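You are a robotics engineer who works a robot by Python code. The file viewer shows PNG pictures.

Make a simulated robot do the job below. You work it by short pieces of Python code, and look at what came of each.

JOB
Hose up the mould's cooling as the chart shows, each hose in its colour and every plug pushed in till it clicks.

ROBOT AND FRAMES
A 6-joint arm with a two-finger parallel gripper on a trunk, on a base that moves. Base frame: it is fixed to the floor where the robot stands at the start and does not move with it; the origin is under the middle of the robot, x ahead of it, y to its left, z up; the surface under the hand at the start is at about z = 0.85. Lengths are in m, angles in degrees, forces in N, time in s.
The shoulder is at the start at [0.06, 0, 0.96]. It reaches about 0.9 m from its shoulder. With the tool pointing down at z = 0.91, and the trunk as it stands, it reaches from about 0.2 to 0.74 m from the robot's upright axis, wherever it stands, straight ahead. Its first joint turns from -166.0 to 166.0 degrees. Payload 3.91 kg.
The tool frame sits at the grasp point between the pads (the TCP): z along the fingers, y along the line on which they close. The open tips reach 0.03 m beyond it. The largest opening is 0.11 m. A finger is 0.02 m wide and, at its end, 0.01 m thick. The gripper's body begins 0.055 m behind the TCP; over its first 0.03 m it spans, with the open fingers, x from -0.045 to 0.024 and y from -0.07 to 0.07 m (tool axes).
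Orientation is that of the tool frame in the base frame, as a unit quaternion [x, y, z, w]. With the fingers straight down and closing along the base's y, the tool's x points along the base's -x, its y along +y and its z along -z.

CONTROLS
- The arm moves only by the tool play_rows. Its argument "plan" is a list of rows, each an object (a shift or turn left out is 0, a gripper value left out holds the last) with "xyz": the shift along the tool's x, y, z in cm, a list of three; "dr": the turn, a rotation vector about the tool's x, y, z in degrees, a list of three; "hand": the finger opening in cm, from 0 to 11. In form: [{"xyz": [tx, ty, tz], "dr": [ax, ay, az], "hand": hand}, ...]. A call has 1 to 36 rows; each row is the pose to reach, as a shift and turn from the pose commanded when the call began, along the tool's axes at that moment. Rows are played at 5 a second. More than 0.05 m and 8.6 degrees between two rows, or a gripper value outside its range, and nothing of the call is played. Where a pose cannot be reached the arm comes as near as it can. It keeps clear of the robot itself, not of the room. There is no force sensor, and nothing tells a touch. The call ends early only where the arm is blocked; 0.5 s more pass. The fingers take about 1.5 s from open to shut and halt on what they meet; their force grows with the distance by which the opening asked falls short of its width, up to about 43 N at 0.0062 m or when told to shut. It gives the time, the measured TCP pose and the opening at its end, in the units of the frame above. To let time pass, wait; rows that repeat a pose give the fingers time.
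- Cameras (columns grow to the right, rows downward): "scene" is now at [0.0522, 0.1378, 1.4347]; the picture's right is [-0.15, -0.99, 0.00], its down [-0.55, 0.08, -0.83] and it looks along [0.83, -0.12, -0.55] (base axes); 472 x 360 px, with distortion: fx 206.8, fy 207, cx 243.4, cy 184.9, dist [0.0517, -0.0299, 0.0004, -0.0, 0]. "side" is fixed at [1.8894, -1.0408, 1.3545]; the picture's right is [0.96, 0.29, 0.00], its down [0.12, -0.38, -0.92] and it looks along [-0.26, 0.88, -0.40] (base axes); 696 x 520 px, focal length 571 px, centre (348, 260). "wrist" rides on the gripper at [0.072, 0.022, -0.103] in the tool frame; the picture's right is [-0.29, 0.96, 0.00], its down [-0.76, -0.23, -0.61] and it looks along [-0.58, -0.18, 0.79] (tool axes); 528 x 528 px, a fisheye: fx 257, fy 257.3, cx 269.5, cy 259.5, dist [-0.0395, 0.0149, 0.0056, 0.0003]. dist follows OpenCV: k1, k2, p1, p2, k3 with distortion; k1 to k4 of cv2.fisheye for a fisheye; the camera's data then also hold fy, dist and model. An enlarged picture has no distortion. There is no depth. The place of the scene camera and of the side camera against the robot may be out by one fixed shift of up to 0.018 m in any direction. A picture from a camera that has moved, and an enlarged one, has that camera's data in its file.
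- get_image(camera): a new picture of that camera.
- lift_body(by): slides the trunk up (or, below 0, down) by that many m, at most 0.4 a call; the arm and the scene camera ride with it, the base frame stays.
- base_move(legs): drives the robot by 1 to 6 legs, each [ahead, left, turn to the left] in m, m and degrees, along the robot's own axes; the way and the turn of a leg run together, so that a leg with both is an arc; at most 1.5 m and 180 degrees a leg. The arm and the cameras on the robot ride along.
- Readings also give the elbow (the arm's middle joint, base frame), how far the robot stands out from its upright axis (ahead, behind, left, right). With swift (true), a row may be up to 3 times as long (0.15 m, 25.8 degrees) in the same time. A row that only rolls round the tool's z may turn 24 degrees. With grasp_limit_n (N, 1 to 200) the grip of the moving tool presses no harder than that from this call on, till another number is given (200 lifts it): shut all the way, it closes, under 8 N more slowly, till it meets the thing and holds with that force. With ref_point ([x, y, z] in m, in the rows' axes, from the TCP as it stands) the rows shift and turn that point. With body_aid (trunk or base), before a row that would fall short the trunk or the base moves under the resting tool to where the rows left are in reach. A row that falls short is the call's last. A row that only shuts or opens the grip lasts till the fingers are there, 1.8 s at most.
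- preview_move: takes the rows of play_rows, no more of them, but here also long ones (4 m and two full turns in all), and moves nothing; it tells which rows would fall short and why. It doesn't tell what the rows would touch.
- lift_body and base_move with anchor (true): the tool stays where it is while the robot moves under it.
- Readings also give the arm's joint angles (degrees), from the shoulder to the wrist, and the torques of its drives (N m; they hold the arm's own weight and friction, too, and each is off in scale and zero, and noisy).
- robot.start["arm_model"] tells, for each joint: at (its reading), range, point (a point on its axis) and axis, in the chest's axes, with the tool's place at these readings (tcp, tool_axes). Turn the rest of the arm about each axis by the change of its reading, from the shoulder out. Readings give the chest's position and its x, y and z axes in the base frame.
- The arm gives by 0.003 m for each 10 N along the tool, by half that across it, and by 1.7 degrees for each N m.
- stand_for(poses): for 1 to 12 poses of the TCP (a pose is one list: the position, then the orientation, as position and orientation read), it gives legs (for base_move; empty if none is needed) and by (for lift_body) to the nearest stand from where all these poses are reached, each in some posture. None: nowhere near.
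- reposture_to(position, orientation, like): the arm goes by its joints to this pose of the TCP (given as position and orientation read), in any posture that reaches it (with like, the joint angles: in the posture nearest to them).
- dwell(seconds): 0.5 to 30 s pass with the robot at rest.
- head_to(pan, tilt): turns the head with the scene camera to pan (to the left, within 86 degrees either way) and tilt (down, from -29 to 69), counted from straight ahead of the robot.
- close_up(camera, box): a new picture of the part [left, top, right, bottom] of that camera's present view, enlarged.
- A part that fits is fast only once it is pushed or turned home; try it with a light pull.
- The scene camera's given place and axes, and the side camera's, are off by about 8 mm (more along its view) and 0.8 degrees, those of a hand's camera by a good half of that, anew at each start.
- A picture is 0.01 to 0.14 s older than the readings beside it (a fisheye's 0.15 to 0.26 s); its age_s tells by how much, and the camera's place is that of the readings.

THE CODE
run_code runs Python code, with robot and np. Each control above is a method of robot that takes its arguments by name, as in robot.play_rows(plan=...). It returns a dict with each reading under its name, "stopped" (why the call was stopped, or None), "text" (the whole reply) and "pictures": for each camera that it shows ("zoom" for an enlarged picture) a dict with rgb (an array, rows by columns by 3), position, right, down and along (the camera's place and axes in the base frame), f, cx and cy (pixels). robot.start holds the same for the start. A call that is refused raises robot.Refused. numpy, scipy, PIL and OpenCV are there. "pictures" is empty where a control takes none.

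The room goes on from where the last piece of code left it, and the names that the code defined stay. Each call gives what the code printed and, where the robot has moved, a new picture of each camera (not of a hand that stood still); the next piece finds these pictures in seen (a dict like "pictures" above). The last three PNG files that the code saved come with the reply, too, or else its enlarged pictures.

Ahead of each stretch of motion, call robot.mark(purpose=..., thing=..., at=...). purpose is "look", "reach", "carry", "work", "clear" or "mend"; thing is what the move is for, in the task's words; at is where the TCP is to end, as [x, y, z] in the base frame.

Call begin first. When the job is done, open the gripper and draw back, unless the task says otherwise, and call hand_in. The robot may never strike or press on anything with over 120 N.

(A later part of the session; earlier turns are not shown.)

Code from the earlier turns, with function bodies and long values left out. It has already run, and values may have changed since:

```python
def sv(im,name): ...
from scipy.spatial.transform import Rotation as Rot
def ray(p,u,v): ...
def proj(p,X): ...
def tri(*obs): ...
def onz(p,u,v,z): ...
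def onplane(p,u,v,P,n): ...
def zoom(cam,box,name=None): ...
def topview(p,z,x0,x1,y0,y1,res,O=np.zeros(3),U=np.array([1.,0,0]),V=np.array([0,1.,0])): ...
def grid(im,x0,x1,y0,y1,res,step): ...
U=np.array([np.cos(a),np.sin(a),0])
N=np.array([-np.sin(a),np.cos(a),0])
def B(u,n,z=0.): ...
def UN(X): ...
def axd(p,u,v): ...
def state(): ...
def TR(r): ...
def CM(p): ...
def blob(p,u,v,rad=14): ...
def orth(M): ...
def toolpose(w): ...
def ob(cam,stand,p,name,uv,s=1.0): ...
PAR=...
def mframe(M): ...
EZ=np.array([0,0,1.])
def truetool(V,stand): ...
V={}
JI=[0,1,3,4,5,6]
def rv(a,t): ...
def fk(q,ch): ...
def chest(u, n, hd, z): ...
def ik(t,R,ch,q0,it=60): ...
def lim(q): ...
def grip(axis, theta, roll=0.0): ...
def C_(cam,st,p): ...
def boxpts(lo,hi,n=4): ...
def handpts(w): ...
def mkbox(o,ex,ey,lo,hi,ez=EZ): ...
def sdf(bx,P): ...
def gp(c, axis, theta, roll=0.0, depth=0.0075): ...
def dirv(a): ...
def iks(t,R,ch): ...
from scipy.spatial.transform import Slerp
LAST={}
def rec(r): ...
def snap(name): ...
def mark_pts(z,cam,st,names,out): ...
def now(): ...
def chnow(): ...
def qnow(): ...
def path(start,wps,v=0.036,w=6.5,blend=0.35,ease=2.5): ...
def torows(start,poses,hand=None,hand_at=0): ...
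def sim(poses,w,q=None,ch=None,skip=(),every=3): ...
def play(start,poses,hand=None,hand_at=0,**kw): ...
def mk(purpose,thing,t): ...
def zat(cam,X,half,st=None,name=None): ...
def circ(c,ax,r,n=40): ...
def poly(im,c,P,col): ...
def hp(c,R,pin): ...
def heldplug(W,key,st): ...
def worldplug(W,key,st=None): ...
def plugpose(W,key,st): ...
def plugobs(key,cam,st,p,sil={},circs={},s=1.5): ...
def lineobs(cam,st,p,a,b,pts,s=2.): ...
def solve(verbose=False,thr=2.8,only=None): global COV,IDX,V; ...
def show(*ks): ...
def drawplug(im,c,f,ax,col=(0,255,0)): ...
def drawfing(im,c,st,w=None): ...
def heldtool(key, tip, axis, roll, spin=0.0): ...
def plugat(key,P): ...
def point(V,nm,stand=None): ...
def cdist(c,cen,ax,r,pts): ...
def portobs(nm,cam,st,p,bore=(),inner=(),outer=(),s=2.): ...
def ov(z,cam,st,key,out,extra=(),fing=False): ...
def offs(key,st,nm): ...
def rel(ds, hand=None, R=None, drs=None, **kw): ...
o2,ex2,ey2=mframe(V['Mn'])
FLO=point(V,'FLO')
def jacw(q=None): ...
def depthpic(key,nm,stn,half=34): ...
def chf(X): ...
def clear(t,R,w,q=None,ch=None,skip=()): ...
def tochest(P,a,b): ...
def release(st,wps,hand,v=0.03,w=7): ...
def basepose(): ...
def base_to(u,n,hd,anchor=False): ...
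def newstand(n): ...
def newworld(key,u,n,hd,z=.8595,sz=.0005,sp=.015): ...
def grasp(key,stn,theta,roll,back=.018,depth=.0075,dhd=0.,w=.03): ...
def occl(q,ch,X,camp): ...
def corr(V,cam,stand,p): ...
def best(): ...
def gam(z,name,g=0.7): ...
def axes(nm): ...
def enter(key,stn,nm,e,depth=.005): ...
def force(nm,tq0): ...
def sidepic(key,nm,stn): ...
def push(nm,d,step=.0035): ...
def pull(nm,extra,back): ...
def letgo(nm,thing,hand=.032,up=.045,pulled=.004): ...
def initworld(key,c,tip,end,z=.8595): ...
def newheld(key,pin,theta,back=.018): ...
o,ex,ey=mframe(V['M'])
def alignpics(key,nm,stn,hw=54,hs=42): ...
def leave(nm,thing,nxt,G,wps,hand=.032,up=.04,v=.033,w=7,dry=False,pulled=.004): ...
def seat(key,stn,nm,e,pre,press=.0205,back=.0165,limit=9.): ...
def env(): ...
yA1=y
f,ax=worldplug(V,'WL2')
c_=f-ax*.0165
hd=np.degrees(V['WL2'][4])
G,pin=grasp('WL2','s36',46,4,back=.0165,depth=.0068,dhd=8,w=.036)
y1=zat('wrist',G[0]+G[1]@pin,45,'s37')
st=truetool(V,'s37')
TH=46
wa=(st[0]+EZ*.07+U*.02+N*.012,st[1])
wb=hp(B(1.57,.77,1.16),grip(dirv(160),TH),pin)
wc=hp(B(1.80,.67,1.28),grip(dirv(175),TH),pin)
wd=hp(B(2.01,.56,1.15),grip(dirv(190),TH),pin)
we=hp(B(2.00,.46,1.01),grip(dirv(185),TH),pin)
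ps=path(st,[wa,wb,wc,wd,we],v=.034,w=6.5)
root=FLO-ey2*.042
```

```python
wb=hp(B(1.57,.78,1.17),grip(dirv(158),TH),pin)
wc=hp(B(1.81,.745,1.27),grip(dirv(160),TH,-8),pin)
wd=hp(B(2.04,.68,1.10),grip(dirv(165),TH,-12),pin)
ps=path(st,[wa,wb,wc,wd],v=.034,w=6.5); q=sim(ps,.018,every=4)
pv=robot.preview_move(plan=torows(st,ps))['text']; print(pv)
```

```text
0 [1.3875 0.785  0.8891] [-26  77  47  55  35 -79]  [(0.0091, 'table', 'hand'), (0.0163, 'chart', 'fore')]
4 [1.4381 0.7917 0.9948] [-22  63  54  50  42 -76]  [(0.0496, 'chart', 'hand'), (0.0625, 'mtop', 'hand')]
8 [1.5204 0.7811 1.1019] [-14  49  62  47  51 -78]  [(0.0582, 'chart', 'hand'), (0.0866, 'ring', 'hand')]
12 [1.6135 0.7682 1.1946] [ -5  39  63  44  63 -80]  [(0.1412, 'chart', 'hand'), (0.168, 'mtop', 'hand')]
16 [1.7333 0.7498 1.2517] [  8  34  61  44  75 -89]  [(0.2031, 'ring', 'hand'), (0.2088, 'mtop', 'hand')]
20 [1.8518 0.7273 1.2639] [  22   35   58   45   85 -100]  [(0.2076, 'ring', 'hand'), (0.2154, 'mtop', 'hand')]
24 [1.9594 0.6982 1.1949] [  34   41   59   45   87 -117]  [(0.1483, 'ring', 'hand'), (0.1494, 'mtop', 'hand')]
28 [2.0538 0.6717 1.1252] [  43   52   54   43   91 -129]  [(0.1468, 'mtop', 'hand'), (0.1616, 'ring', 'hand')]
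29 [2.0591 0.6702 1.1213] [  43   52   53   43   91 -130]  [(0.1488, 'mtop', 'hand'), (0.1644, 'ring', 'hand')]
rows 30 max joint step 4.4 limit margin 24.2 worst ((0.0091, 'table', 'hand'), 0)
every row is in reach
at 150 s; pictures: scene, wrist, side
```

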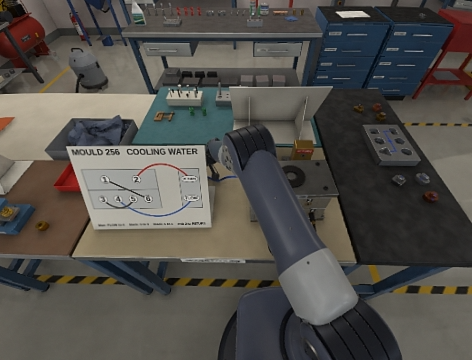

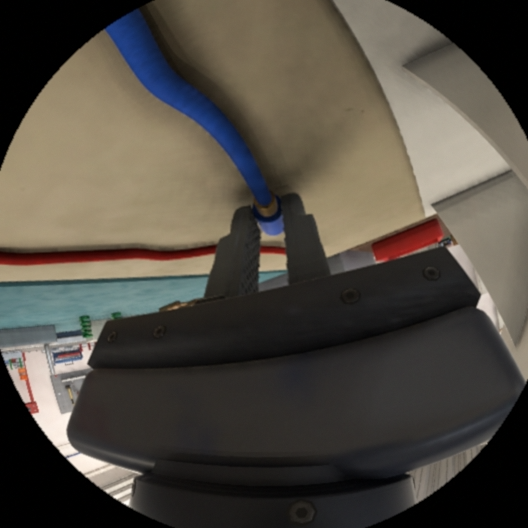

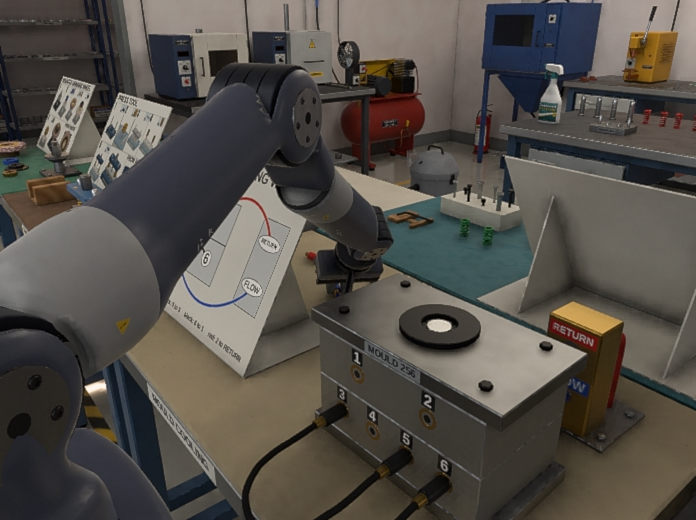

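```python
P4=point(V,'p4'); mk('carry','blue hose plug to port 4',heldtool('H5',P4+ey*.0137,ey,0)[0])
play(st,ps)
newstand('s38'); t,R=truetool(V,'s38'); y1=zat('wrist',t+R@pin,45,'s38'); ov(y1,'wrist','s38','H5','a.png',fing=True)
y2=zat('scene',B(1.98,.68,1.0),70,None,'b.png')
```

```text
t 156.9 at [2.0573 0.6687 1.12  ] err mm [-1.84   -1.5463 -1.2022] deg [-0.08 -0.32 -0.46] grip 0.0163 q [  43.2   51.7   54.3   42.7   90.  -130. ]
s38 tool from cam [ 2.0815 -0.5888  1.12  ] reading [2.0818, -0.5891, 1.1217] dR [-0.0461 -0.0817 -0.1373]
at 157 s; pictures: scene, wrist, side, a.png, b.png
```

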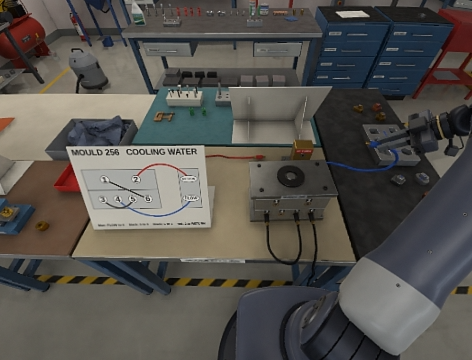

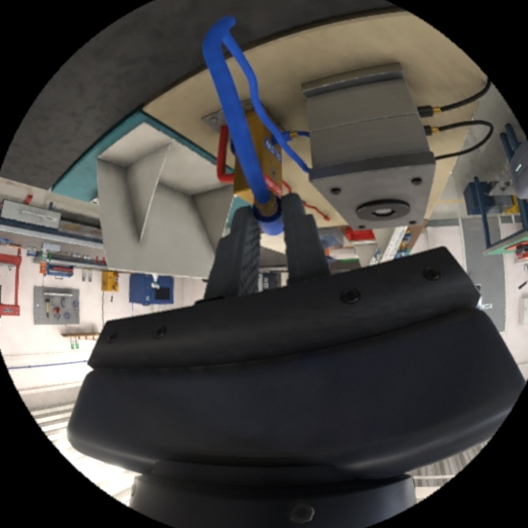

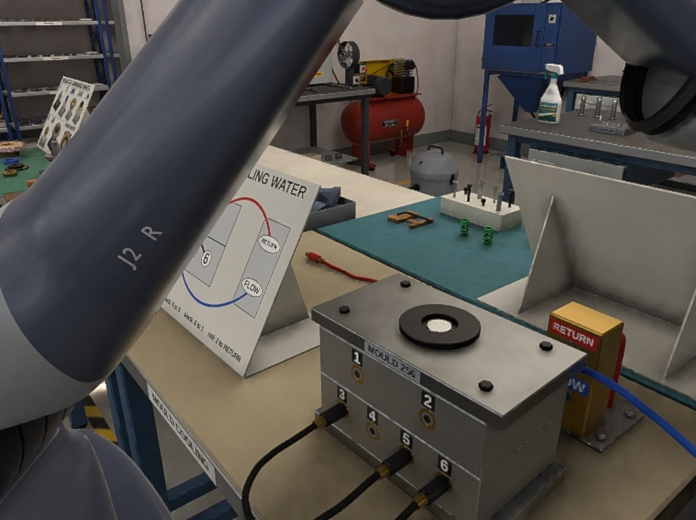

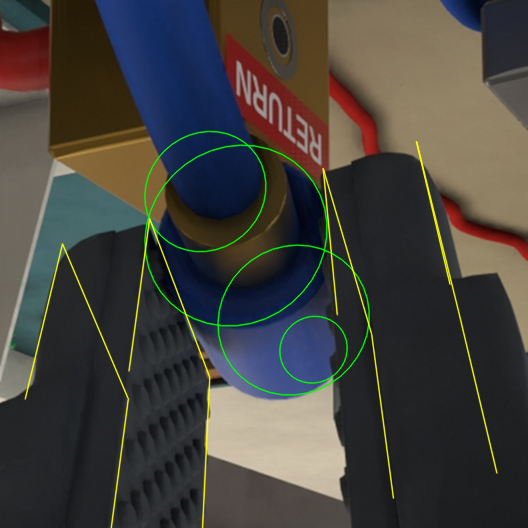

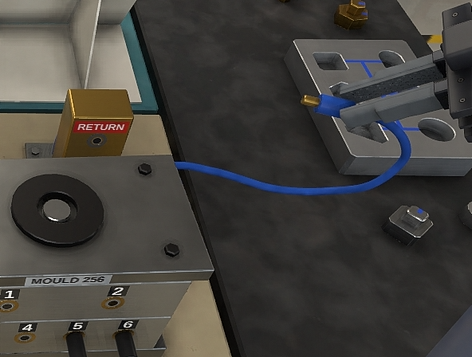

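```python
V['H5'][4]=0.0
plugobs('H5','wrist','s38',y1,circs=dict(end=[(166,200),(185,238),(215,250),(255,238),(281,195)],fer0=[(225,288),(262,283),(288,255)],front=[(235,386),(275,399),(315,390)]),sil=dict(sleeve=[(203,345),(215,366)]),s=2)
PAR['H5']=(PAR['H5'][0],np.array([.003,.001,.003,.06,.1]))
solve(only=['H5']); show('H5'); print(np.degrees(V['H5'][3:])); ov(y1,'wrist','s38','H5','a.png')
st=truetool(V,'s38'); ch=chnow()
for stn in[(1.64,-.08,1.02),(1.66,-.09,1.0),(1.68,-.10,1.0)]:
    ch2=(B(*stn),ch[1]); st2=tochest(st,ch,ch2)
    g1=hp(B(1.83,.455,.975),grip(dirv(140),TH,-6),pin); g2=hp(B(1.765,.475,.95),grip(dirv(102),TH),pin); g3=heldtool('H5',P4-ey*.011,ey,0)
    print(stn,UN(st2[0])); ps=path(st2,[g1,g2,g3],v=.022,w=5.5); sim(ps,.018,ch=ch2,every=3)
```

```text
rms 0.71
H5 [-0.0126 -0.0017  0.0426  0.7645 -0.0731] +- [0.0014 0.0005 0.0022 0.0102 0.007 ]
[43.8048 -4.1882]
(1.64, -0.08, 1.02) [1.9171 0.4633 1.0023]
0 [1.914  0.4623 1.002 ] [  43   51   56   43   89 -130]  [(0.0552, 'mould', 'hand'), (0.0555, 'mtop', 'hand')]
3 [1.8752 0.4497 0.999 ] [  41   42   72   47   76 -123]  [(0.0632, 'mould', 'hand'), (0.0639, 'mtop', 'hand')]
6 [1.8346 0.4423 0.993 ] [  38   34   87   52   61 -113]  [(0.0674, 'mould', 'hand'), (0.0694, 'mtop', 'hand')]
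9 [1.803  0.4479 0.9829] [  32   30   97   59   45 -104]  [(0.061, 'mould', 'hand'), (0.067, 'mtop', 'hand')]
12 [1.7722 0.4549 0.9708] [ 25  27 104  66  29 -94]  [(0.0557, 'mould', 'hand'), (0.069, 'mtop', 'hand')]
15 [1.7539 0.4758 0.93  ] [  19   32  104   82   18 -102]  [(0.036, 'mould', 'hand'), (0.0514, 'table', 'hand')]
16 [1.7525 0.4776 0.9264] [  18   33  104   84   17 -103]  [(0.0342, 'mould', 'hand'), (0.0478, 'table', 'hand')]
rows 17 max joint step 6.8 limit margin 26.4 worst ((0.0342, 'mould', 'hand'), 16)
(1.66, -0.09, 1.0) [1.9371 0.4533 0.9823]
0 [1.9332 0.4527 0.9829] [  43   51   56   43   89 -129]  [(0.0671, 'mould', 'hand'), (0.07, 'mtop', 'hand')]
3 [1.8836 0.4455 0.9906] [  40   41   73   47   76 -121]  [(0.0677, 'mould', 'hand'), (0.0701, 'mtop', 'hand')]
6 [1.8349 0.4421 0.9928] [  35   32   87   51   60 -109]  [(0.0675, 'mould', 'hand'), (0.0696, 'mtop', 'hand')]
9 [1.803  0.4479 0.9829] [ 29  27  96  57  45 -98]  [(0.061, 'mould', 'hand'), (0.067, 'mtop', 'hand')]
12 [1.7722 0.4549 0.9708] [ 21  25 102  60  28 -84]  [(0.0557, 'mould', 'hand'), (0.069, 'mtop', 'hand')]
15 [1.7539 0.4758 0.93  ] [ 15  30 103  72  17 -88]  [(0.036, 'mould', 'hand'), (0.0514, 'table', 'hand')]
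16 [1.7525 0.4776 0.9264] [ 15  31 103  73  16 -89]  [(0.0342, 'mould', 'hand'), (0.0478, 'table', 'hand')]
rows 17 max joint step 6.1 limit margin 26.4 worst ((0.0342, 'mould', 'hand'), 16)
(1.68, -0.1, 1.0) [1.9571 0.4433 0.9823]
0 [1.9529 0.4432 0.9828] [  43   51   56   43   89 -130]  [(0.0822, 'mtop', 'hand'), (0.0832, 'mould', 'hand')]
3 [1.9006 0.4415 0.9895] [  39   42   71   46   76 -121]  [(0.0726, 'mould', 'hand'), (0.075, 'mtop', 'hand')]
6 [1.8455 0.4412 0.9936] [  34   33   85   51   62 -110]  [(0.069, 'mould', 'hand'), (0.0708, 'mtop', 'hand')]
9 [1.8115 0.4462 0.9857] [  28   28   94   56   47 -100]  [(0.0626, 'mould', 'hand'), (0.0673, 'mtop', 'hand')]
12 [1.7811 0.4522 0.9756] [ 21  25 101  59  31 -86]  [(0.0577, 'mould', 'hand'), (0.0678, 'mtop', 'hand')]
15 [1.7577 0.4705 0.9404] [ 13  29 102  66  17 -82]  [(0.041, 'mould', 'hand'), (0.0619, 'table', 'hand')]
17 [1.7525 0.4776 0.9264] [ 12  31 102  72  14 -85]  [(0.0342, 'mould', 'hand'), (0.0478, 'table', 'hand')]
rows 18 max joint step 5.6 limit margin 26.3 worst ((0.0342, 'mould', 'hand'), 17)
at 157 s; pictures: a.png
```

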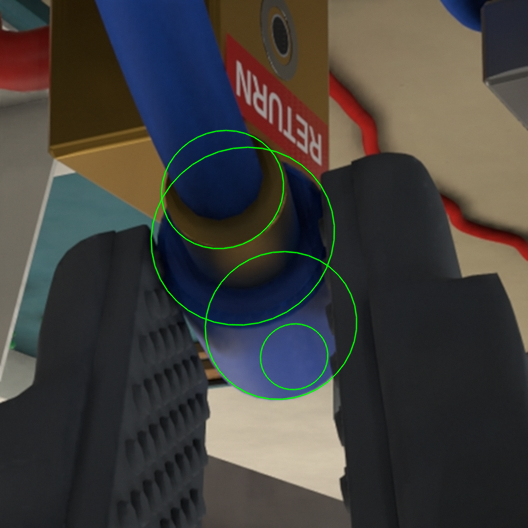

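```python
base_to(1.66,-.09,-1); rec(robot.lift_body(by=-0.135))
st=best(); print(UN(st[0]))
y2=zat('scene',B(1.93,.52,.93),70,None,'b.png')
```

```text
base [ 1.659 -0.09  -1.2  ] t 159.0
[1.9377 0.4515 0.9872]
at 161 s; pictures: scene, wrist, side, b.png
```

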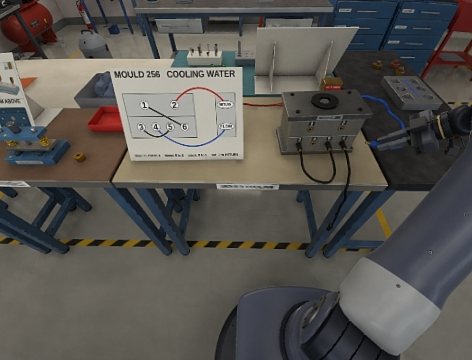

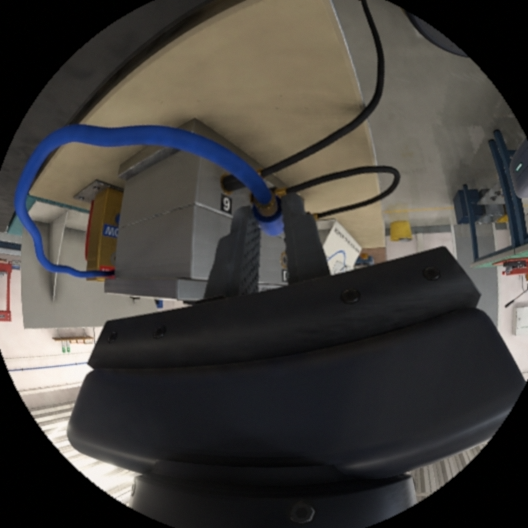

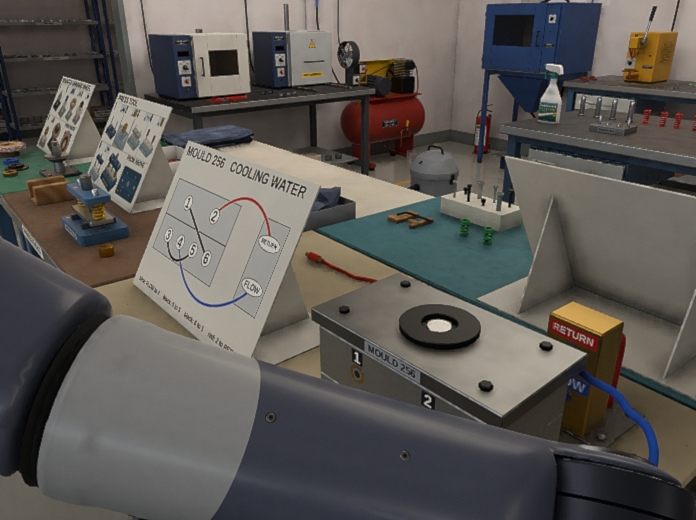

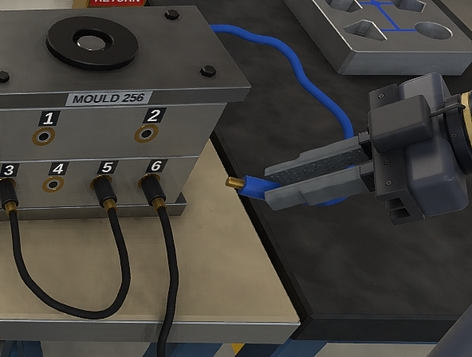

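```python
ps=path(st,[g1,g2,g3],v=.022,w=5.5); sim(ps,.018,every=0)
play(st,ps); print(LAST['joint torques'])
y1,y2=alignpics('H5','p4','s39')
y3=zat('scene',B(1.85,.55,.93),60,None,'c.png')
```

```text
rows 17 max joint step 6.1 limit margin 26.5 worst ((0.0342, 'mould', 'hand'), 16)
t 165.3 at [1.7519 0.4781 0.9258] err mm [-0.6421  0.4631 -0.6148] deg [-0.08 -0.2  -0.03] grip 0.0163 q [ 15.3  31.2 102.8  74.2  16.1 -90.5]
[0.77, -12.8, -0.13, -4.82, 0.16, 0.16, 0.04]
s39 tool from cam [ 1.7218 -0.5773  0.9258] reading [1.723, -0.577, 0.9258] dR [ 0.0205 -0.1575 -0.0608]
port in side pic [499.8033 166.5876]
at 165 s; pictures: scene, wrist, side, a.png, b.png, c.png
```

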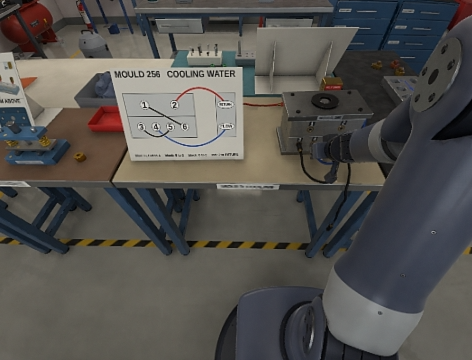

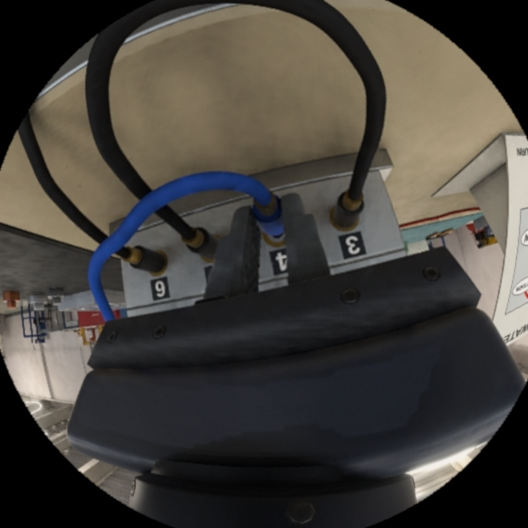

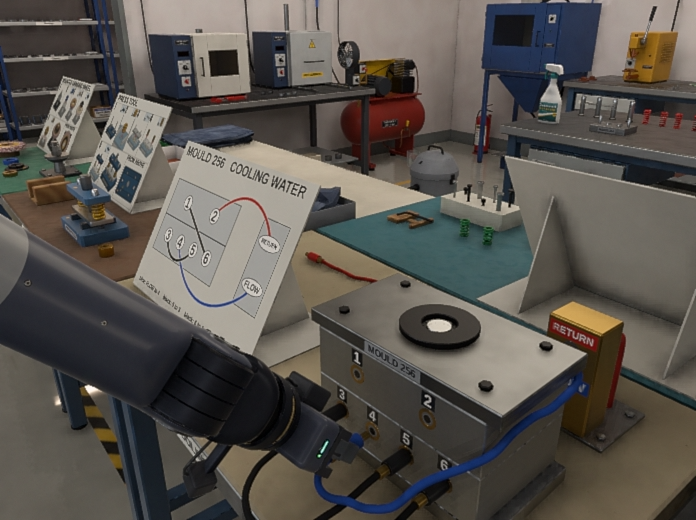

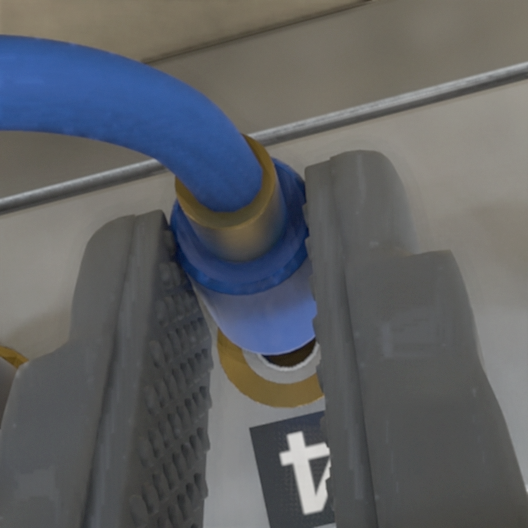

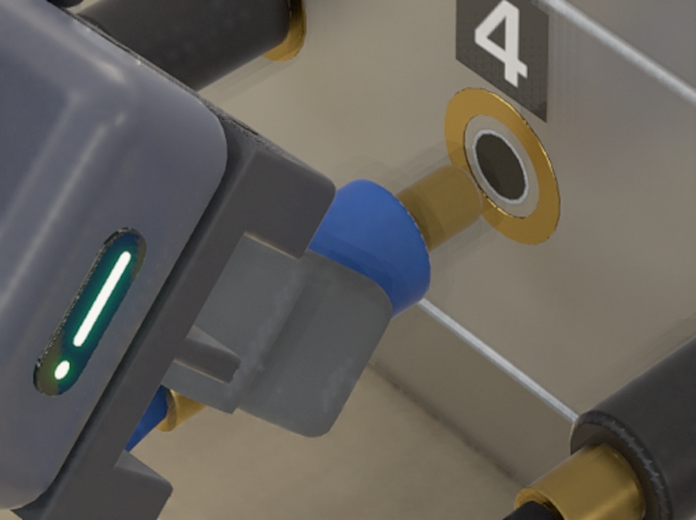

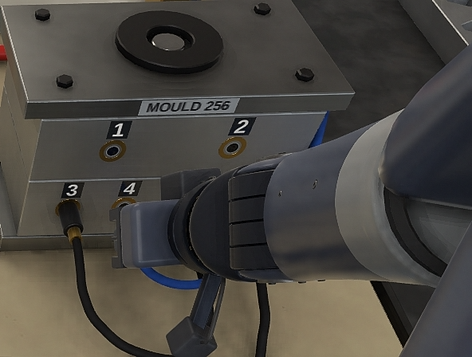

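```python
PAR['H5b']=(V['H5'].copy(),np.array([.003,.001,.003,.06,.1])); V['H5b']=V['H5'].copy()
plugobs('H5b','side','s39',y2,sil=dict(nose=[(402,192),(438,168),(434,248),(468,223)],fer=[(180,425),(200,411)],sleeve=[(400,312),(418,298)]),circs=dict(tip=[(462,170),(478,190),(481,208)],end=[(174,410)],front=[(372,182),(400,203),(424,240),(430,275)]),s=1.5)
ob('side','s39',y2,'p4',blob(y2,501,167,50),1.0)
plugobs('H5b','wrist','s39',y1,sil=dict(sleeve=[(205,300),(215,322)]),circs=dict(end=[(176,190),(190,218),(220,228),(252,220),(276,190),(268,152)],fer0=[(215,258),(250,258),(280,232)],front=[(230,340),(270,355),(305,343)]),s=1.5)
portobs('p4','wrist','s39',y1,outer=[(218,345),(228,380),(255,400),(290,407),(318,398)],inner=[(243,352),(255,373),(285,383),(312,375)],bore=[(263,358),(285,367),(308,358)],s=1.5)
solve(); show('H5b','w_s39'); e=offs('H5b','s39','p4')
ov(y1,'wrist','s39','H5b','a.png',extra=['p4']); ov(y2,'side','s39','H5b','b.png',extra=['p4'],fing=True)
```

```text
rms 0.61
H5b [-0.0145 -0.0019  0.045   0.7438 -0.0711] +- [0.0005 0.0002 0.0008 0.0054 0.0045]
w_s39 [ 0.0003  0.0005 -0.      0.0002  0.0012  0.0011] +- [0.0005 0.0006 0.0004 0.0014 0.0014 0.0014]
nose - port: right, in, up (mm) [-0.7  -6.87 -0.92] +- [0.21 0.25 0.26] axis right/up (deg) [-0.09  1.08] +- [0.26 0.31]
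at 165 s; pictures: a.png, b.png
```

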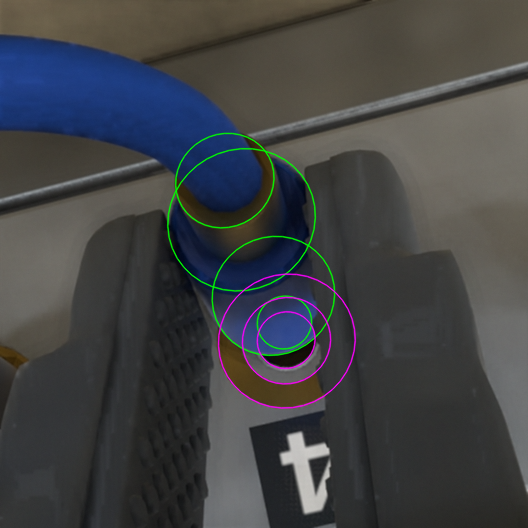

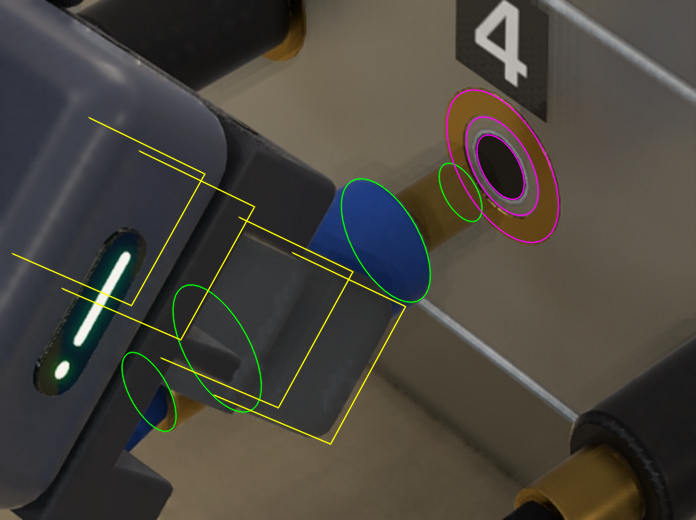

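```python
tq0=np.array(LAST['joint torques'])[JI]
def enter(key,stn,nm,e,depth=.005):
    ex,ey=axes(nm); t,R=truetool(V,stn); f,ax=heldplug(V,key,stn); tip=f+ax*V['len'][0]
    w=np.cross(ax,ey); lat=-e[0]*ex-e[2]*EZ-np.cross(w,tip-t); gap=-e[1]
    s=list(np.linspace(0,gap-.002,max(int(np.ceil(gap/.005)),2)+1)[1:]); k=len(s); s+=list(np.arange(gap+.001,gap+depth+1e-6,.002))
    fr=[min(1,(i+1)/max(k-1,1)) for i in range(len(s))]
    mk('work','plug into '+{'FLO':'FLOW','RET':'RETURN'}.get(nm,'port '+nm[1:]),t+ey*(gap+.0137))
    rel([lat*a+ey*x for a,x in zip(fr,s)],R=R,drs=[w*a for a in fr]); return s[-1]-gap
enter('H5b','s39','p4',e); force('p4',tq0)
_=sidepic('H5b','p4','s40')
```

```text
t 166.7 cam [1.7536 0.4893 0.9269] tcp [1.7534 0.4897 0.9279] grip 0.0163 tq [-0.31, -13.28, 0.09, -6.13, 0.41, -0.13, -0.08]
force right,in,up [-0.4  4.5 -0.1]
s40 tool from cam [ 1.7294 -0.5689  0.9269] reading [1.7295, -0.5685, 0.9279] dR [-0.0571  0.0141 -0.1055]
sleeve front - port by readings (mm) [  1.5 -10.5  -0.4] axis right/up [ 0.2 -0. ]
at 167 s; pictures: scene, wrist, side, a.png, b.png
```

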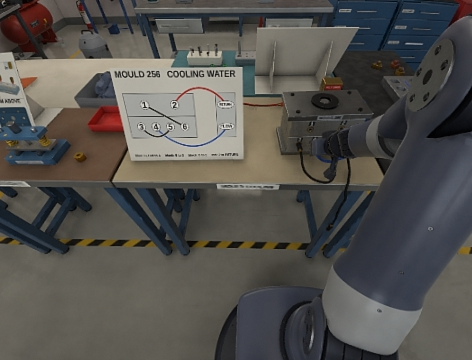

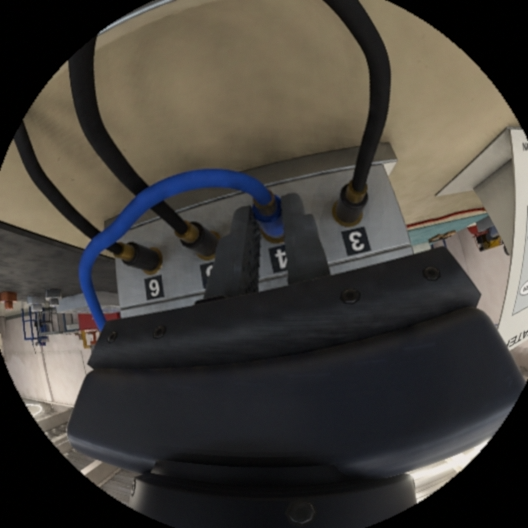

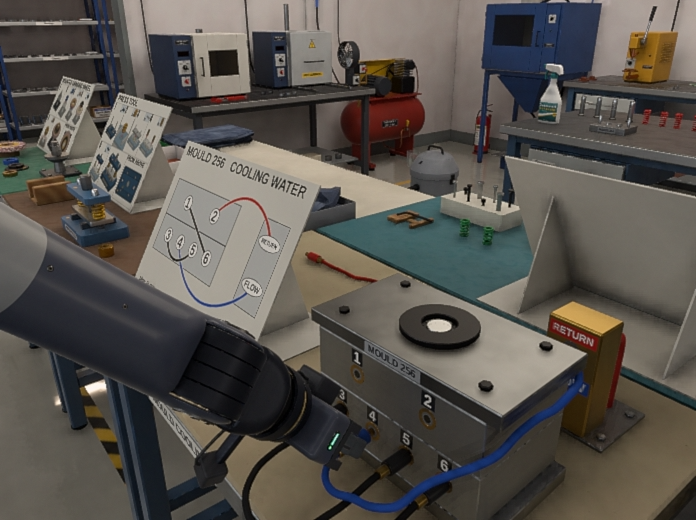

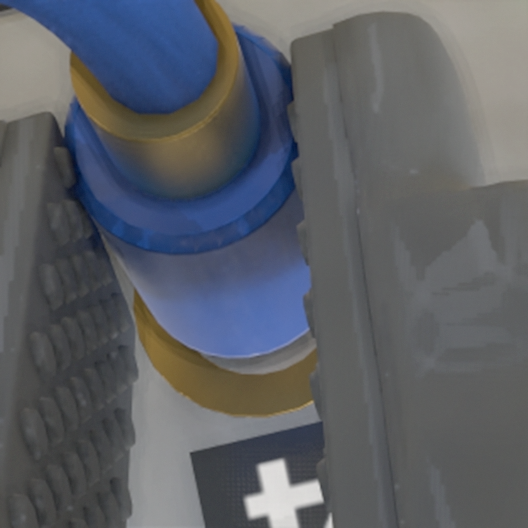

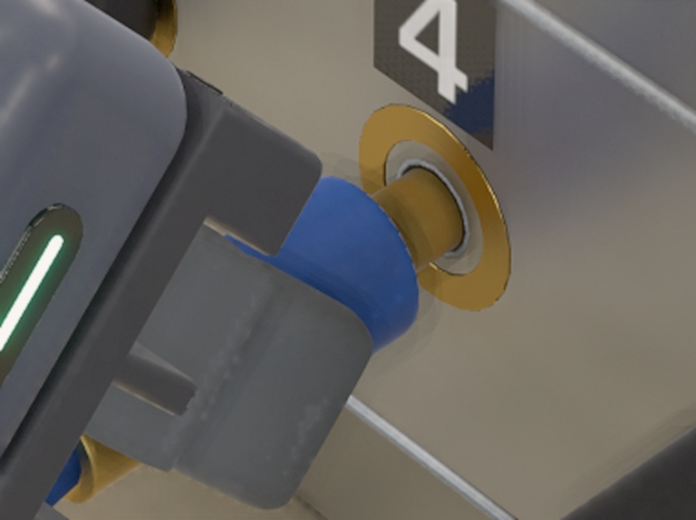

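```python
push('p4',.020); F=force('p4',tq0); zA,zB=sidepic('H5b','p4','s41'); gam(zB,'c.png')
pull('p4',0,.0155); force('p4',tq0); _=sidepic('H5b','p4','s42')
```

```text
t 168.1 cam [1.7518 0.4995 0.9281] tcp [1.7528 0.5    0.9274] grip 0.0162 tq [-2.75, -13.3, 0.0, -12.61, 1.21, -1.36, -0.13]
force right,in,up [-0.6 24.8 -2.9]
s41 tool from cam [ 1.7336 -0.5595  0.9281] reading [1.7347, -0.5596, 0.9274] dR [ 0.0509 -0.0821 -0.0943]
sleeve front - port by readings (mm) [ 0.6 -0.5 -0.6] axis right/up [ 0.2 -0.9]
t 169.2 cam [1.753  0.4998 0.9262] tcp [1.7528 0.4993 0.9269] grip 0.0162 tq [1.67, -13.05, 0.29, -2.08, -0.31, 0.37, -0.03]
force right,in,up [ 0.2 -8.6  1.4]
s42 tool from cam [ 1.7348 -0.5599  0.9262] reading [1.7343, -0.5601, 0.9269] dR [ 0.0355 -0.0957 -0.0263]
sleeve front - port by readings (mm) [ 1.4 -0.2 -0.9] axis right/up [0.3 0.5]
at 169 s; pictures: scene, wrist, side, c.png, a.png, b.png
```

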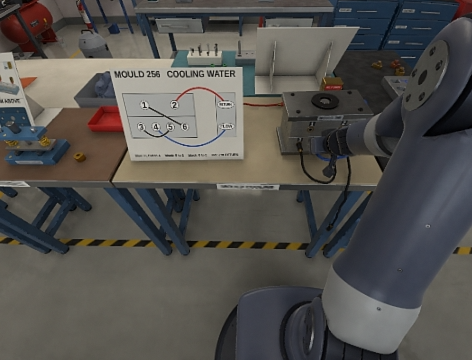

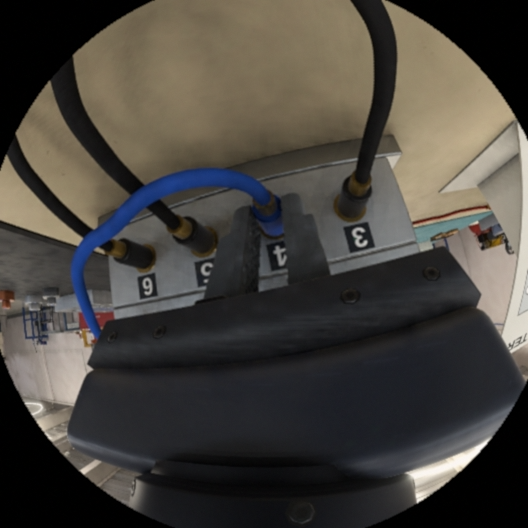

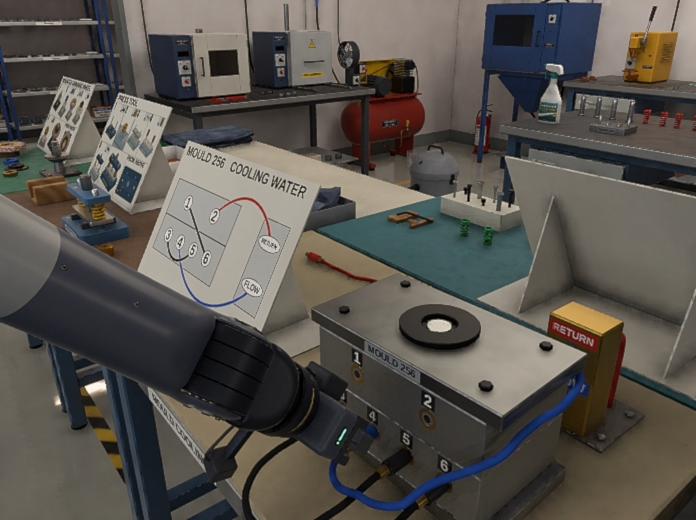

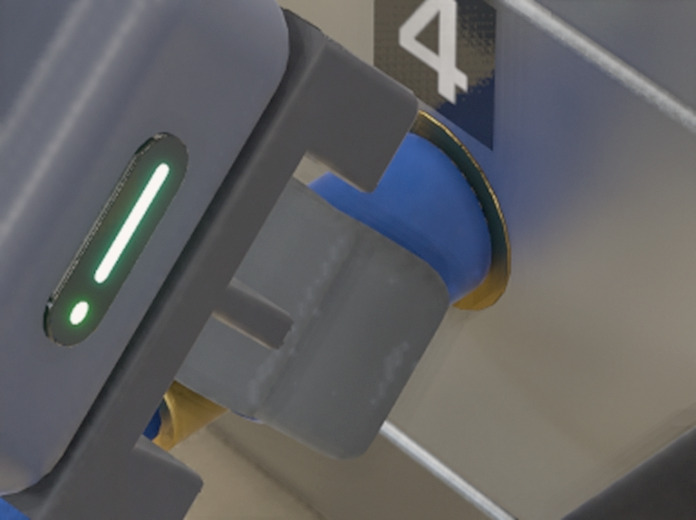

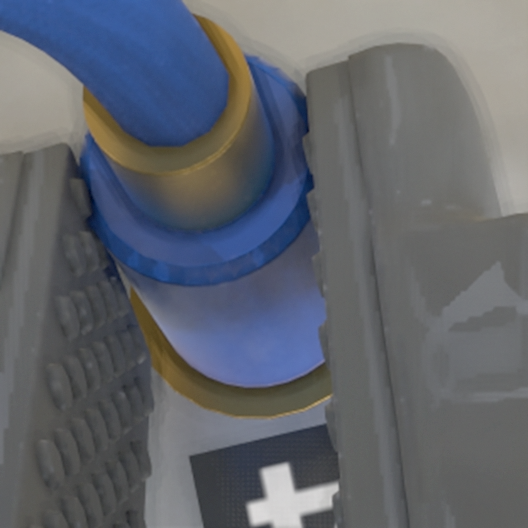

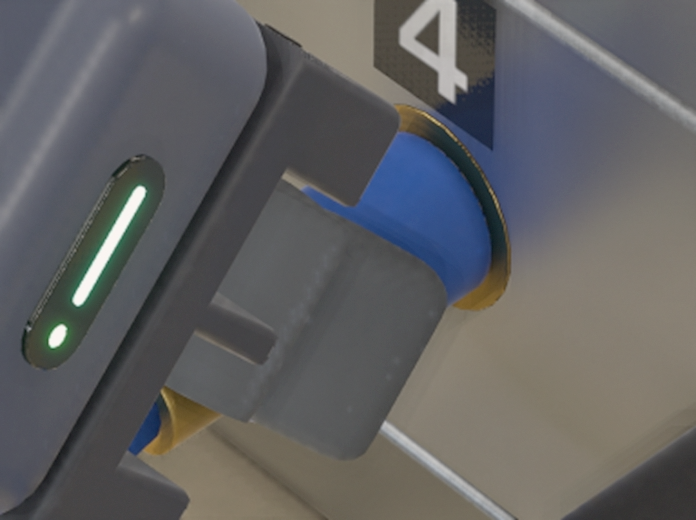

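```python
yA2=zat('scene',B(1.86,.35,.62),35,None); gam(yA2,'a.png')
```

```text
at 169 s; pictures: a.png
```

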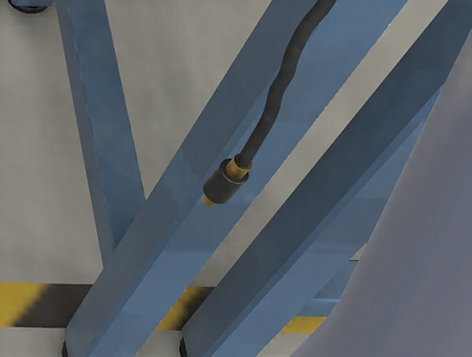

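```python
c1=corr(V,'scene','none',yA1); c2=corr(V,'scene','none',yA2)
for z in(.62,.64,.66): print(z,UN(onz(c1,224,187,z)),UN(onz(c2,241,164,z)))
print(tri((c1,224,187),(c2,241,164)),UN(tri((c1,224,187),(c2,241,164))[0]))
print(UN(onz(c1,195,214,.587)),UN(onz(c2,207,201,.587)))
def gripv(a,up,theta):
    a=np.array(a,float); a/=np.linalg.norm(a); up=up-a*(up@a); up/=np.linalg.norm(up); th=np.radians(theta)
    z=a*np.cos(th)-up*np.sin(th); x=-a*np.sin(th)-up*np.cos(th); return np.array([x,np.cross(z,x),z]).T
cH=B(1.872,.36,.615); ch=chnow()
for az in(-30,-45,-60):
  for th in(65,75):
    R=gripv(-EZ,dirv(az),th); t=cH-R[:,2]*.019; s=[q for q in iks(t,R,ch) if q[4]>0]
    print(az,th,[np.round(q).astype(int).tolist() for q in s[:2]],clear(t,R,.05,s[0],ch) if s else '')
```

```text
0.62 [1.8719 0.3544 0.62  ] [1.8645 0.3596 0.62  ]
0.64 [1.8627 0.3472 0.64  ] [1.8555 0.3496 0.64  ]
0.66 [1.8536 0.3399 0.66  ] [1.8465 0.3396 0.66  ]
(array([ 1.7218, -0.7475,  0.6674]), array([0.0032, 0.0032])) [1.8467 0.3366 0.6674]
[1.858  0.3444 0.587 ] [1.8512 0.3501 0.587 ]
-30 65 [[52, 91, 64, 59, 77, 24]] [(0.0213, 'leg', 'hand'), (0.0516, 'frame', 'hand'), (0.0557, 'table', 'hand')]
-30 75 [[53, 97, 57, 62, 87, 24]] [(0.0255, 'leg', 'hand'), (0.0628, 'frame', 'hand'), (0.0745, 'table', 'hand')]
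-45 65 [[54, 89, 75, 73, 69, 18]] [(0.0424, 'leg', 'hand'), (0.0695, 'table', 'hand'), (0.0711, 'frame', 'hand')]
-45 75 [[56, 94, 69, 74, 79, 17]] [(0.0425, 'leg', 'hand'), (0.083, 'frame', 'hand'), (0.0904, 'table', 'hand')]
-60 65 [[54, 88, 85, 91, 65, 9]] [(0.048, 'leg', 'hand'), (0.0841, 'table', 'hand'), (0.0882, 'frame', 'hand')]
-60 75 [[56, 93, 79, 91, 75, 7]] [(0.0489, 'leg', 'hand'), (0.1005, 'frame', 'hand'), (0.1079, 'table', 'hand')]
at 169 s; pictures: none, as the robot has not moved
```

```python
cH=B(1.855,.346,.613); RH=gripv(-EZ,dirv(-45),70); GH=(cH-RH[:,2]*.021,RH); preH=(GH[0]-RH[:,2]*.075,RH)
st=best(); Rm=Slerp([0,1],Rot.from_matrix([st[1],RH]))
print(np.degrees(Rot.from_matrix(RH@st[1].T).magnitude()))
wps=[(B(1.80,.39,1.0),Rm(.15).as_matrix()),(B(1.94,.27,.92),Rm(.5).as_matrix()),(B(1.945,.255,.72),Rm(.92).as_matrix()),preH]
leave('p4','blue plug in port 4','hanging black plug',GH,wps,hand=.05,dry=True)
s0=(st[0]-st[1][:,2]*.04,st[1]); print(robot.preview_move(plan=torows(st,[s0]+path(s0,wps,v=.033,w=7)))['text'])
```

```text
158.8565957266099
0 [1.7585 0.46   0.9584] [ 16  25 104  57  19 -72]  [(0.0517, 'mould', 'hand'), (0.0751, 'mtop', 'hand')]
3 [1.7916 0.4049 0.99  ] [ 26  18 105  46  35 -50]  [(0.1021, 'table', 'hand'), (0.107, 'mould', 'hand')]
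6 [1.8409 0.3549 0.9766] [ 39  20 104  46  49 -42]  [(0.0913, 'table', 'hand'), (0.1373, 'frame', 'hand')]
9 [1.8935 0.3098 0.9465] [ 51  28 100  46  61 -35]  [(0.0939, 'table', 'hand'), (0.137, 'leg', 'hand')]
12 [1.9311 0.2766 0.9068] [ 60  38  95  45  70 -25]  [(0.0908, 'table', 'hand'), (0.1335, 'leg', 'hand')]
15 [1.9418 0.2647 0.8499] [ 63  50  91  48  73 -14]  [(0.0809, 'table', 'hand'), (0.1058, 'leg', 'hand')]
18 [1.9433 0.26   0.7872] [66 62 87 52 75 -3]  [(0.0875, 'table', 'hand'), (0.1035, 'leg', 'hand')]
21 [1.9435 0.2569 0.7235] [68 75 82 56 78  9]  [(0.1062, 'leg', 'hand'), (0.1112, 'frame', 'hand')]
24 [1.9209 0.2801 0.6517] [65 87 76 64 77 16]  [(0.0846, 'leg', 'hand'), (0.1116, 'frame', 'hand')]
25 [1.9188 0.2822 0.6458] [65 88 75 65 77 16]  [(0.0829, 'leg', 'hand'), (0.1139, 'frame', 'hand')]
rows 26 max joint step 8.2 limit margin 30.3 worst ((0.0517, 'mould', 'hand'), 0)
every row is in reach
at 169 s; pictures: scene, wrist, side
```

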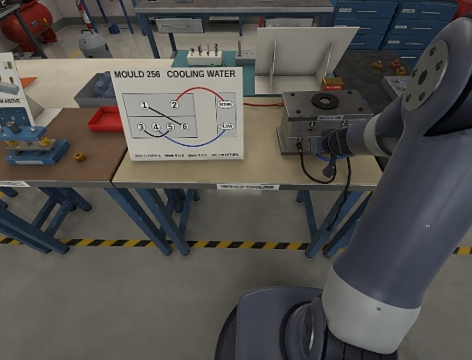

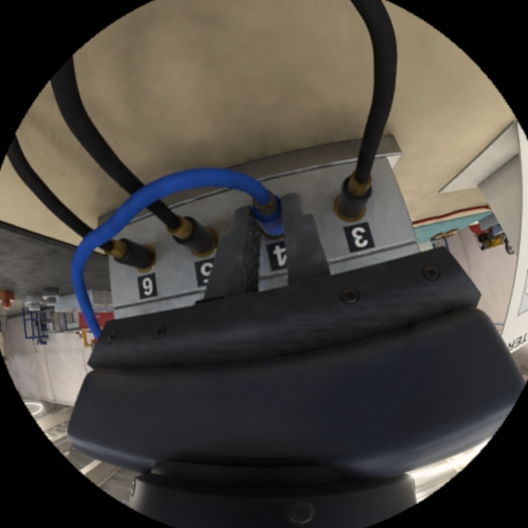

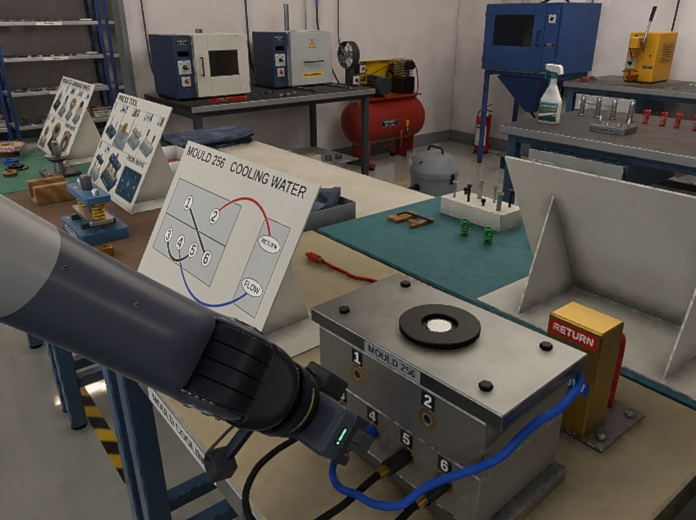

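```python
def leave(nm,thing,nxt,G,wps,hand=.032,hand2=None,up=.04,v=.033,w=7,dry=False,pulled=.004,purpose='reach'):
    ex,ey=axes(nm); st=best(); st=(st[0]-ey*pulled,st[1]); w1=(st[0]-st[1][:,2]*up-ey*.004,st[1])
    ps=path(w1,wps,v=v,w=w); sim(ps,hand2 or hand,every=3 if dry else 0)
    if dry: return
    mk('clear',thing,w1[0]); p1=path(st,[w1],v=.025,ease=1.5)
    rec(robot.play_rows(plan=[{'hand':hand*100}]+torows(st,p1,hand)))
    mk(purpose,nxt,G[0]); play(w1,ps,hand2,hand_at=4)
leave('p4','blue plug in port 4','black plug hanging from port 6',GH,wps,hand=.032,hand2=.044)
newstand('s43'); y1=zat('wrist',cH,55,'s43'); gam(y1,'a.png')
y2=zat('scene',cH,35,None); gam(y2,'b.png')
y3=zoom('side',[290,385,470,520]); im=y3['rgb'].copy()
for k in('p3','p4','p5','p6'): drawplug(im,C_('side','s43',y3),point(V,k),ey)
sv(im,'c.png')
```

```text
rows 26 max joint step 8.2 limit margin 30.3 worst ((0.0519, 'mould', 'hand'), 0)
t 176.6 at [1.9175 0.2797 0.6471] err mm [-1.2818 -2.4898  1.2766] deg [-0.62  0.43  0.36] grip 0.0443 q [64.8 87.8 75.1 63.9 76.9 16.9]
s43 tool from cam [ 1.749  -0.8343  0.6471] reading [1.7507, -0.8342, 0.6477] dR [-0.088   0.2162  0.11  ]
at 177 s; pictures: scene, wrist, side, a.png, b.png, c.png
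```

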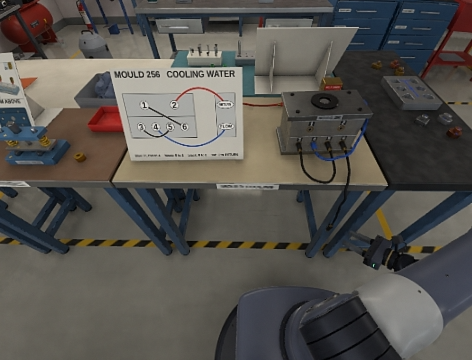

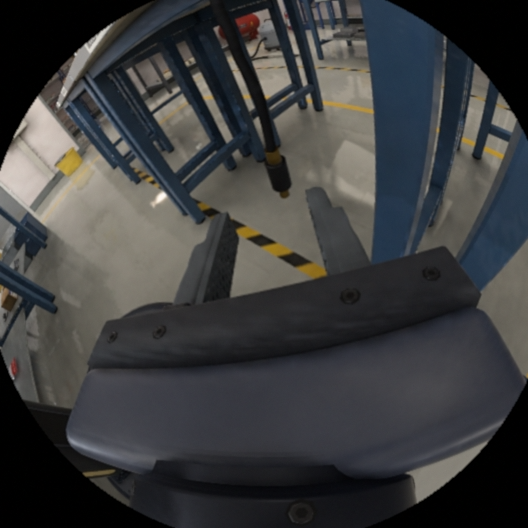

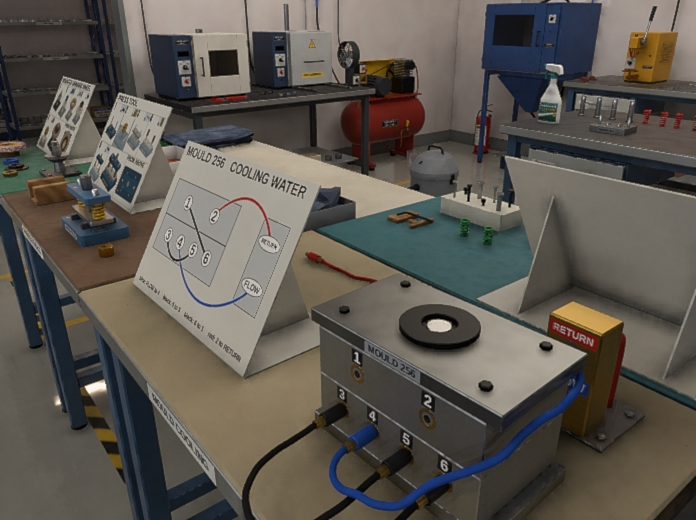

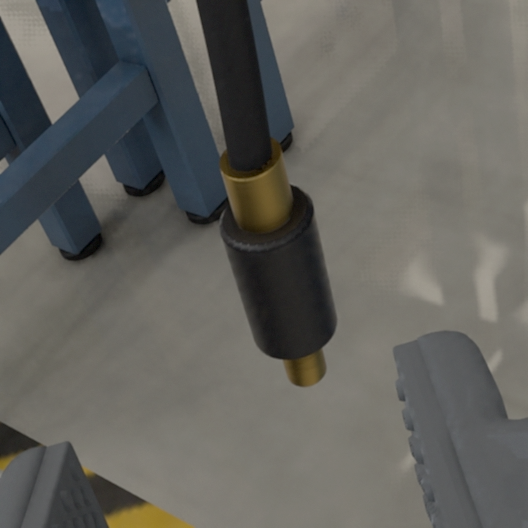

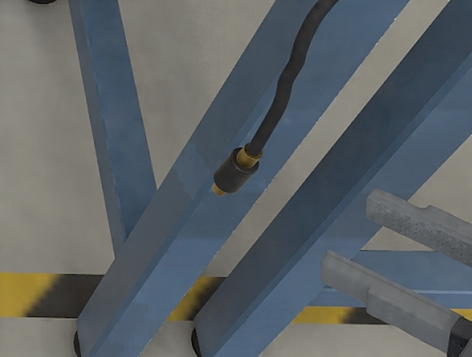

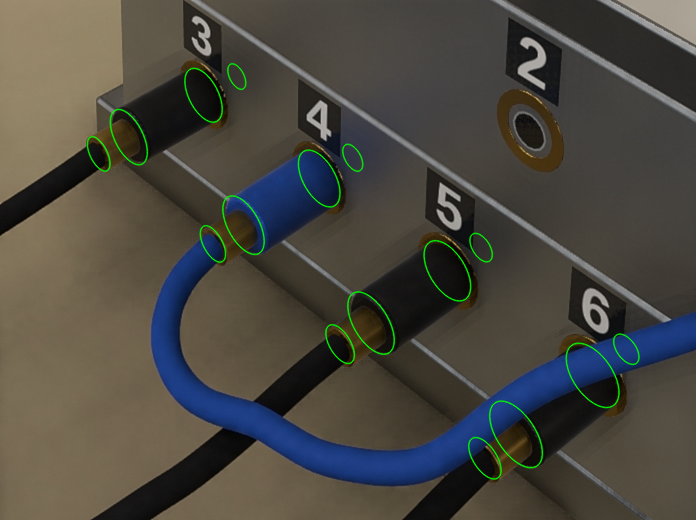

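```python
def worldplug(W,key,st=None):
    a=W[key]
    if key.startswith('D'): d=B(a[3],a[4],-1.); return B(*a[:3]),d/np.linalg.norm(d)
    return B(*a[:3]),np.cos(a[3])*(np.cos(a[4])*U+np.sin(a[4])*N)+np.sin(a[3])*EZ
cw=C_('wrist','s43',y1); cs=corr(V,'scene','none',y2)
a=tri((cw,306,370),(cs,219,190))[0]; b=tri((cw,250,160),(cs,251,152))[0]; print(UN(a),UN(b),np.linalg.norm(a-b))
d=UN(a-b); d/=-d[2]; f=UN(a+(b-a)*.245)
PAR['D1']=(np.r_[f,d[0],d[1]],np.array([.02,.02,.02,.2,.2])); V['D1']=PAR['D1'][0].copy()
PAR['c_s43']=(np.zeros(6),np.r_[[.003]*3,[np.radians(.1)]*3]); V['c_s43']=np.zeros(6)
for nm,y_,uv in(('T_r',.0277,(371,204)),('T_l',-.0277,(326,266))):
    PAR[nm]=(np.array([0,y_,.0295]),.0005); V[nm]=PAR[nm][0].copy(); ob('scene','s43',y2,nm,uv,2.5)
plugobs('D1','wrist','s43',y1,sil=dict(fer=[(222,180),(234,218),(284,162),(292,200)],nose=[(284,364),(288,377),(323,355),(326,368)],sleeve=[(224,245),(253,335),(318,230),(335,312)]),circs=dict(end=[(220,165),(238,179),(262,173),(280,150)],tip=[(298,385),(315,384)],front=[(272,356),(298,358),(325,344)],fer0=[(252,232),(278,228)]),s=1.5)
plugobs('D1','scene','s43',y2,sil=dict(sleeve=[(217,172),(230,155),(238,191),(253,174)]),circs=dict(tip=[(215,194)],end=[(246,157),(257,159)]),s=1.5)
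solve(only=['D1','c_s43','T_r','T_l']); show('D1','c_s43')
ov(y1,'wrist','s43','D1','a.png'); ov(y2,'scene','s43','D1','b.png',fing=True)
```

```text
[1.8531 0.3516 0.585 ] [1.8566 0.3517 0.6379] 0.05300869630901431
rms 0.348
D1 [ 1.8525  0.3534  0.5964 -0.0796  0.0146] +- [0.0007 0.0006 0.0008 0.0092 0.0082]
c_s43 [-0.0008  0.0018  0.0001  0.0006  0.0002  0.0003] +- [0.0021 0.0016 0.0026 0.0016 0.0015 0.0017]
at 177 s; pictures: a.png, b.png
```

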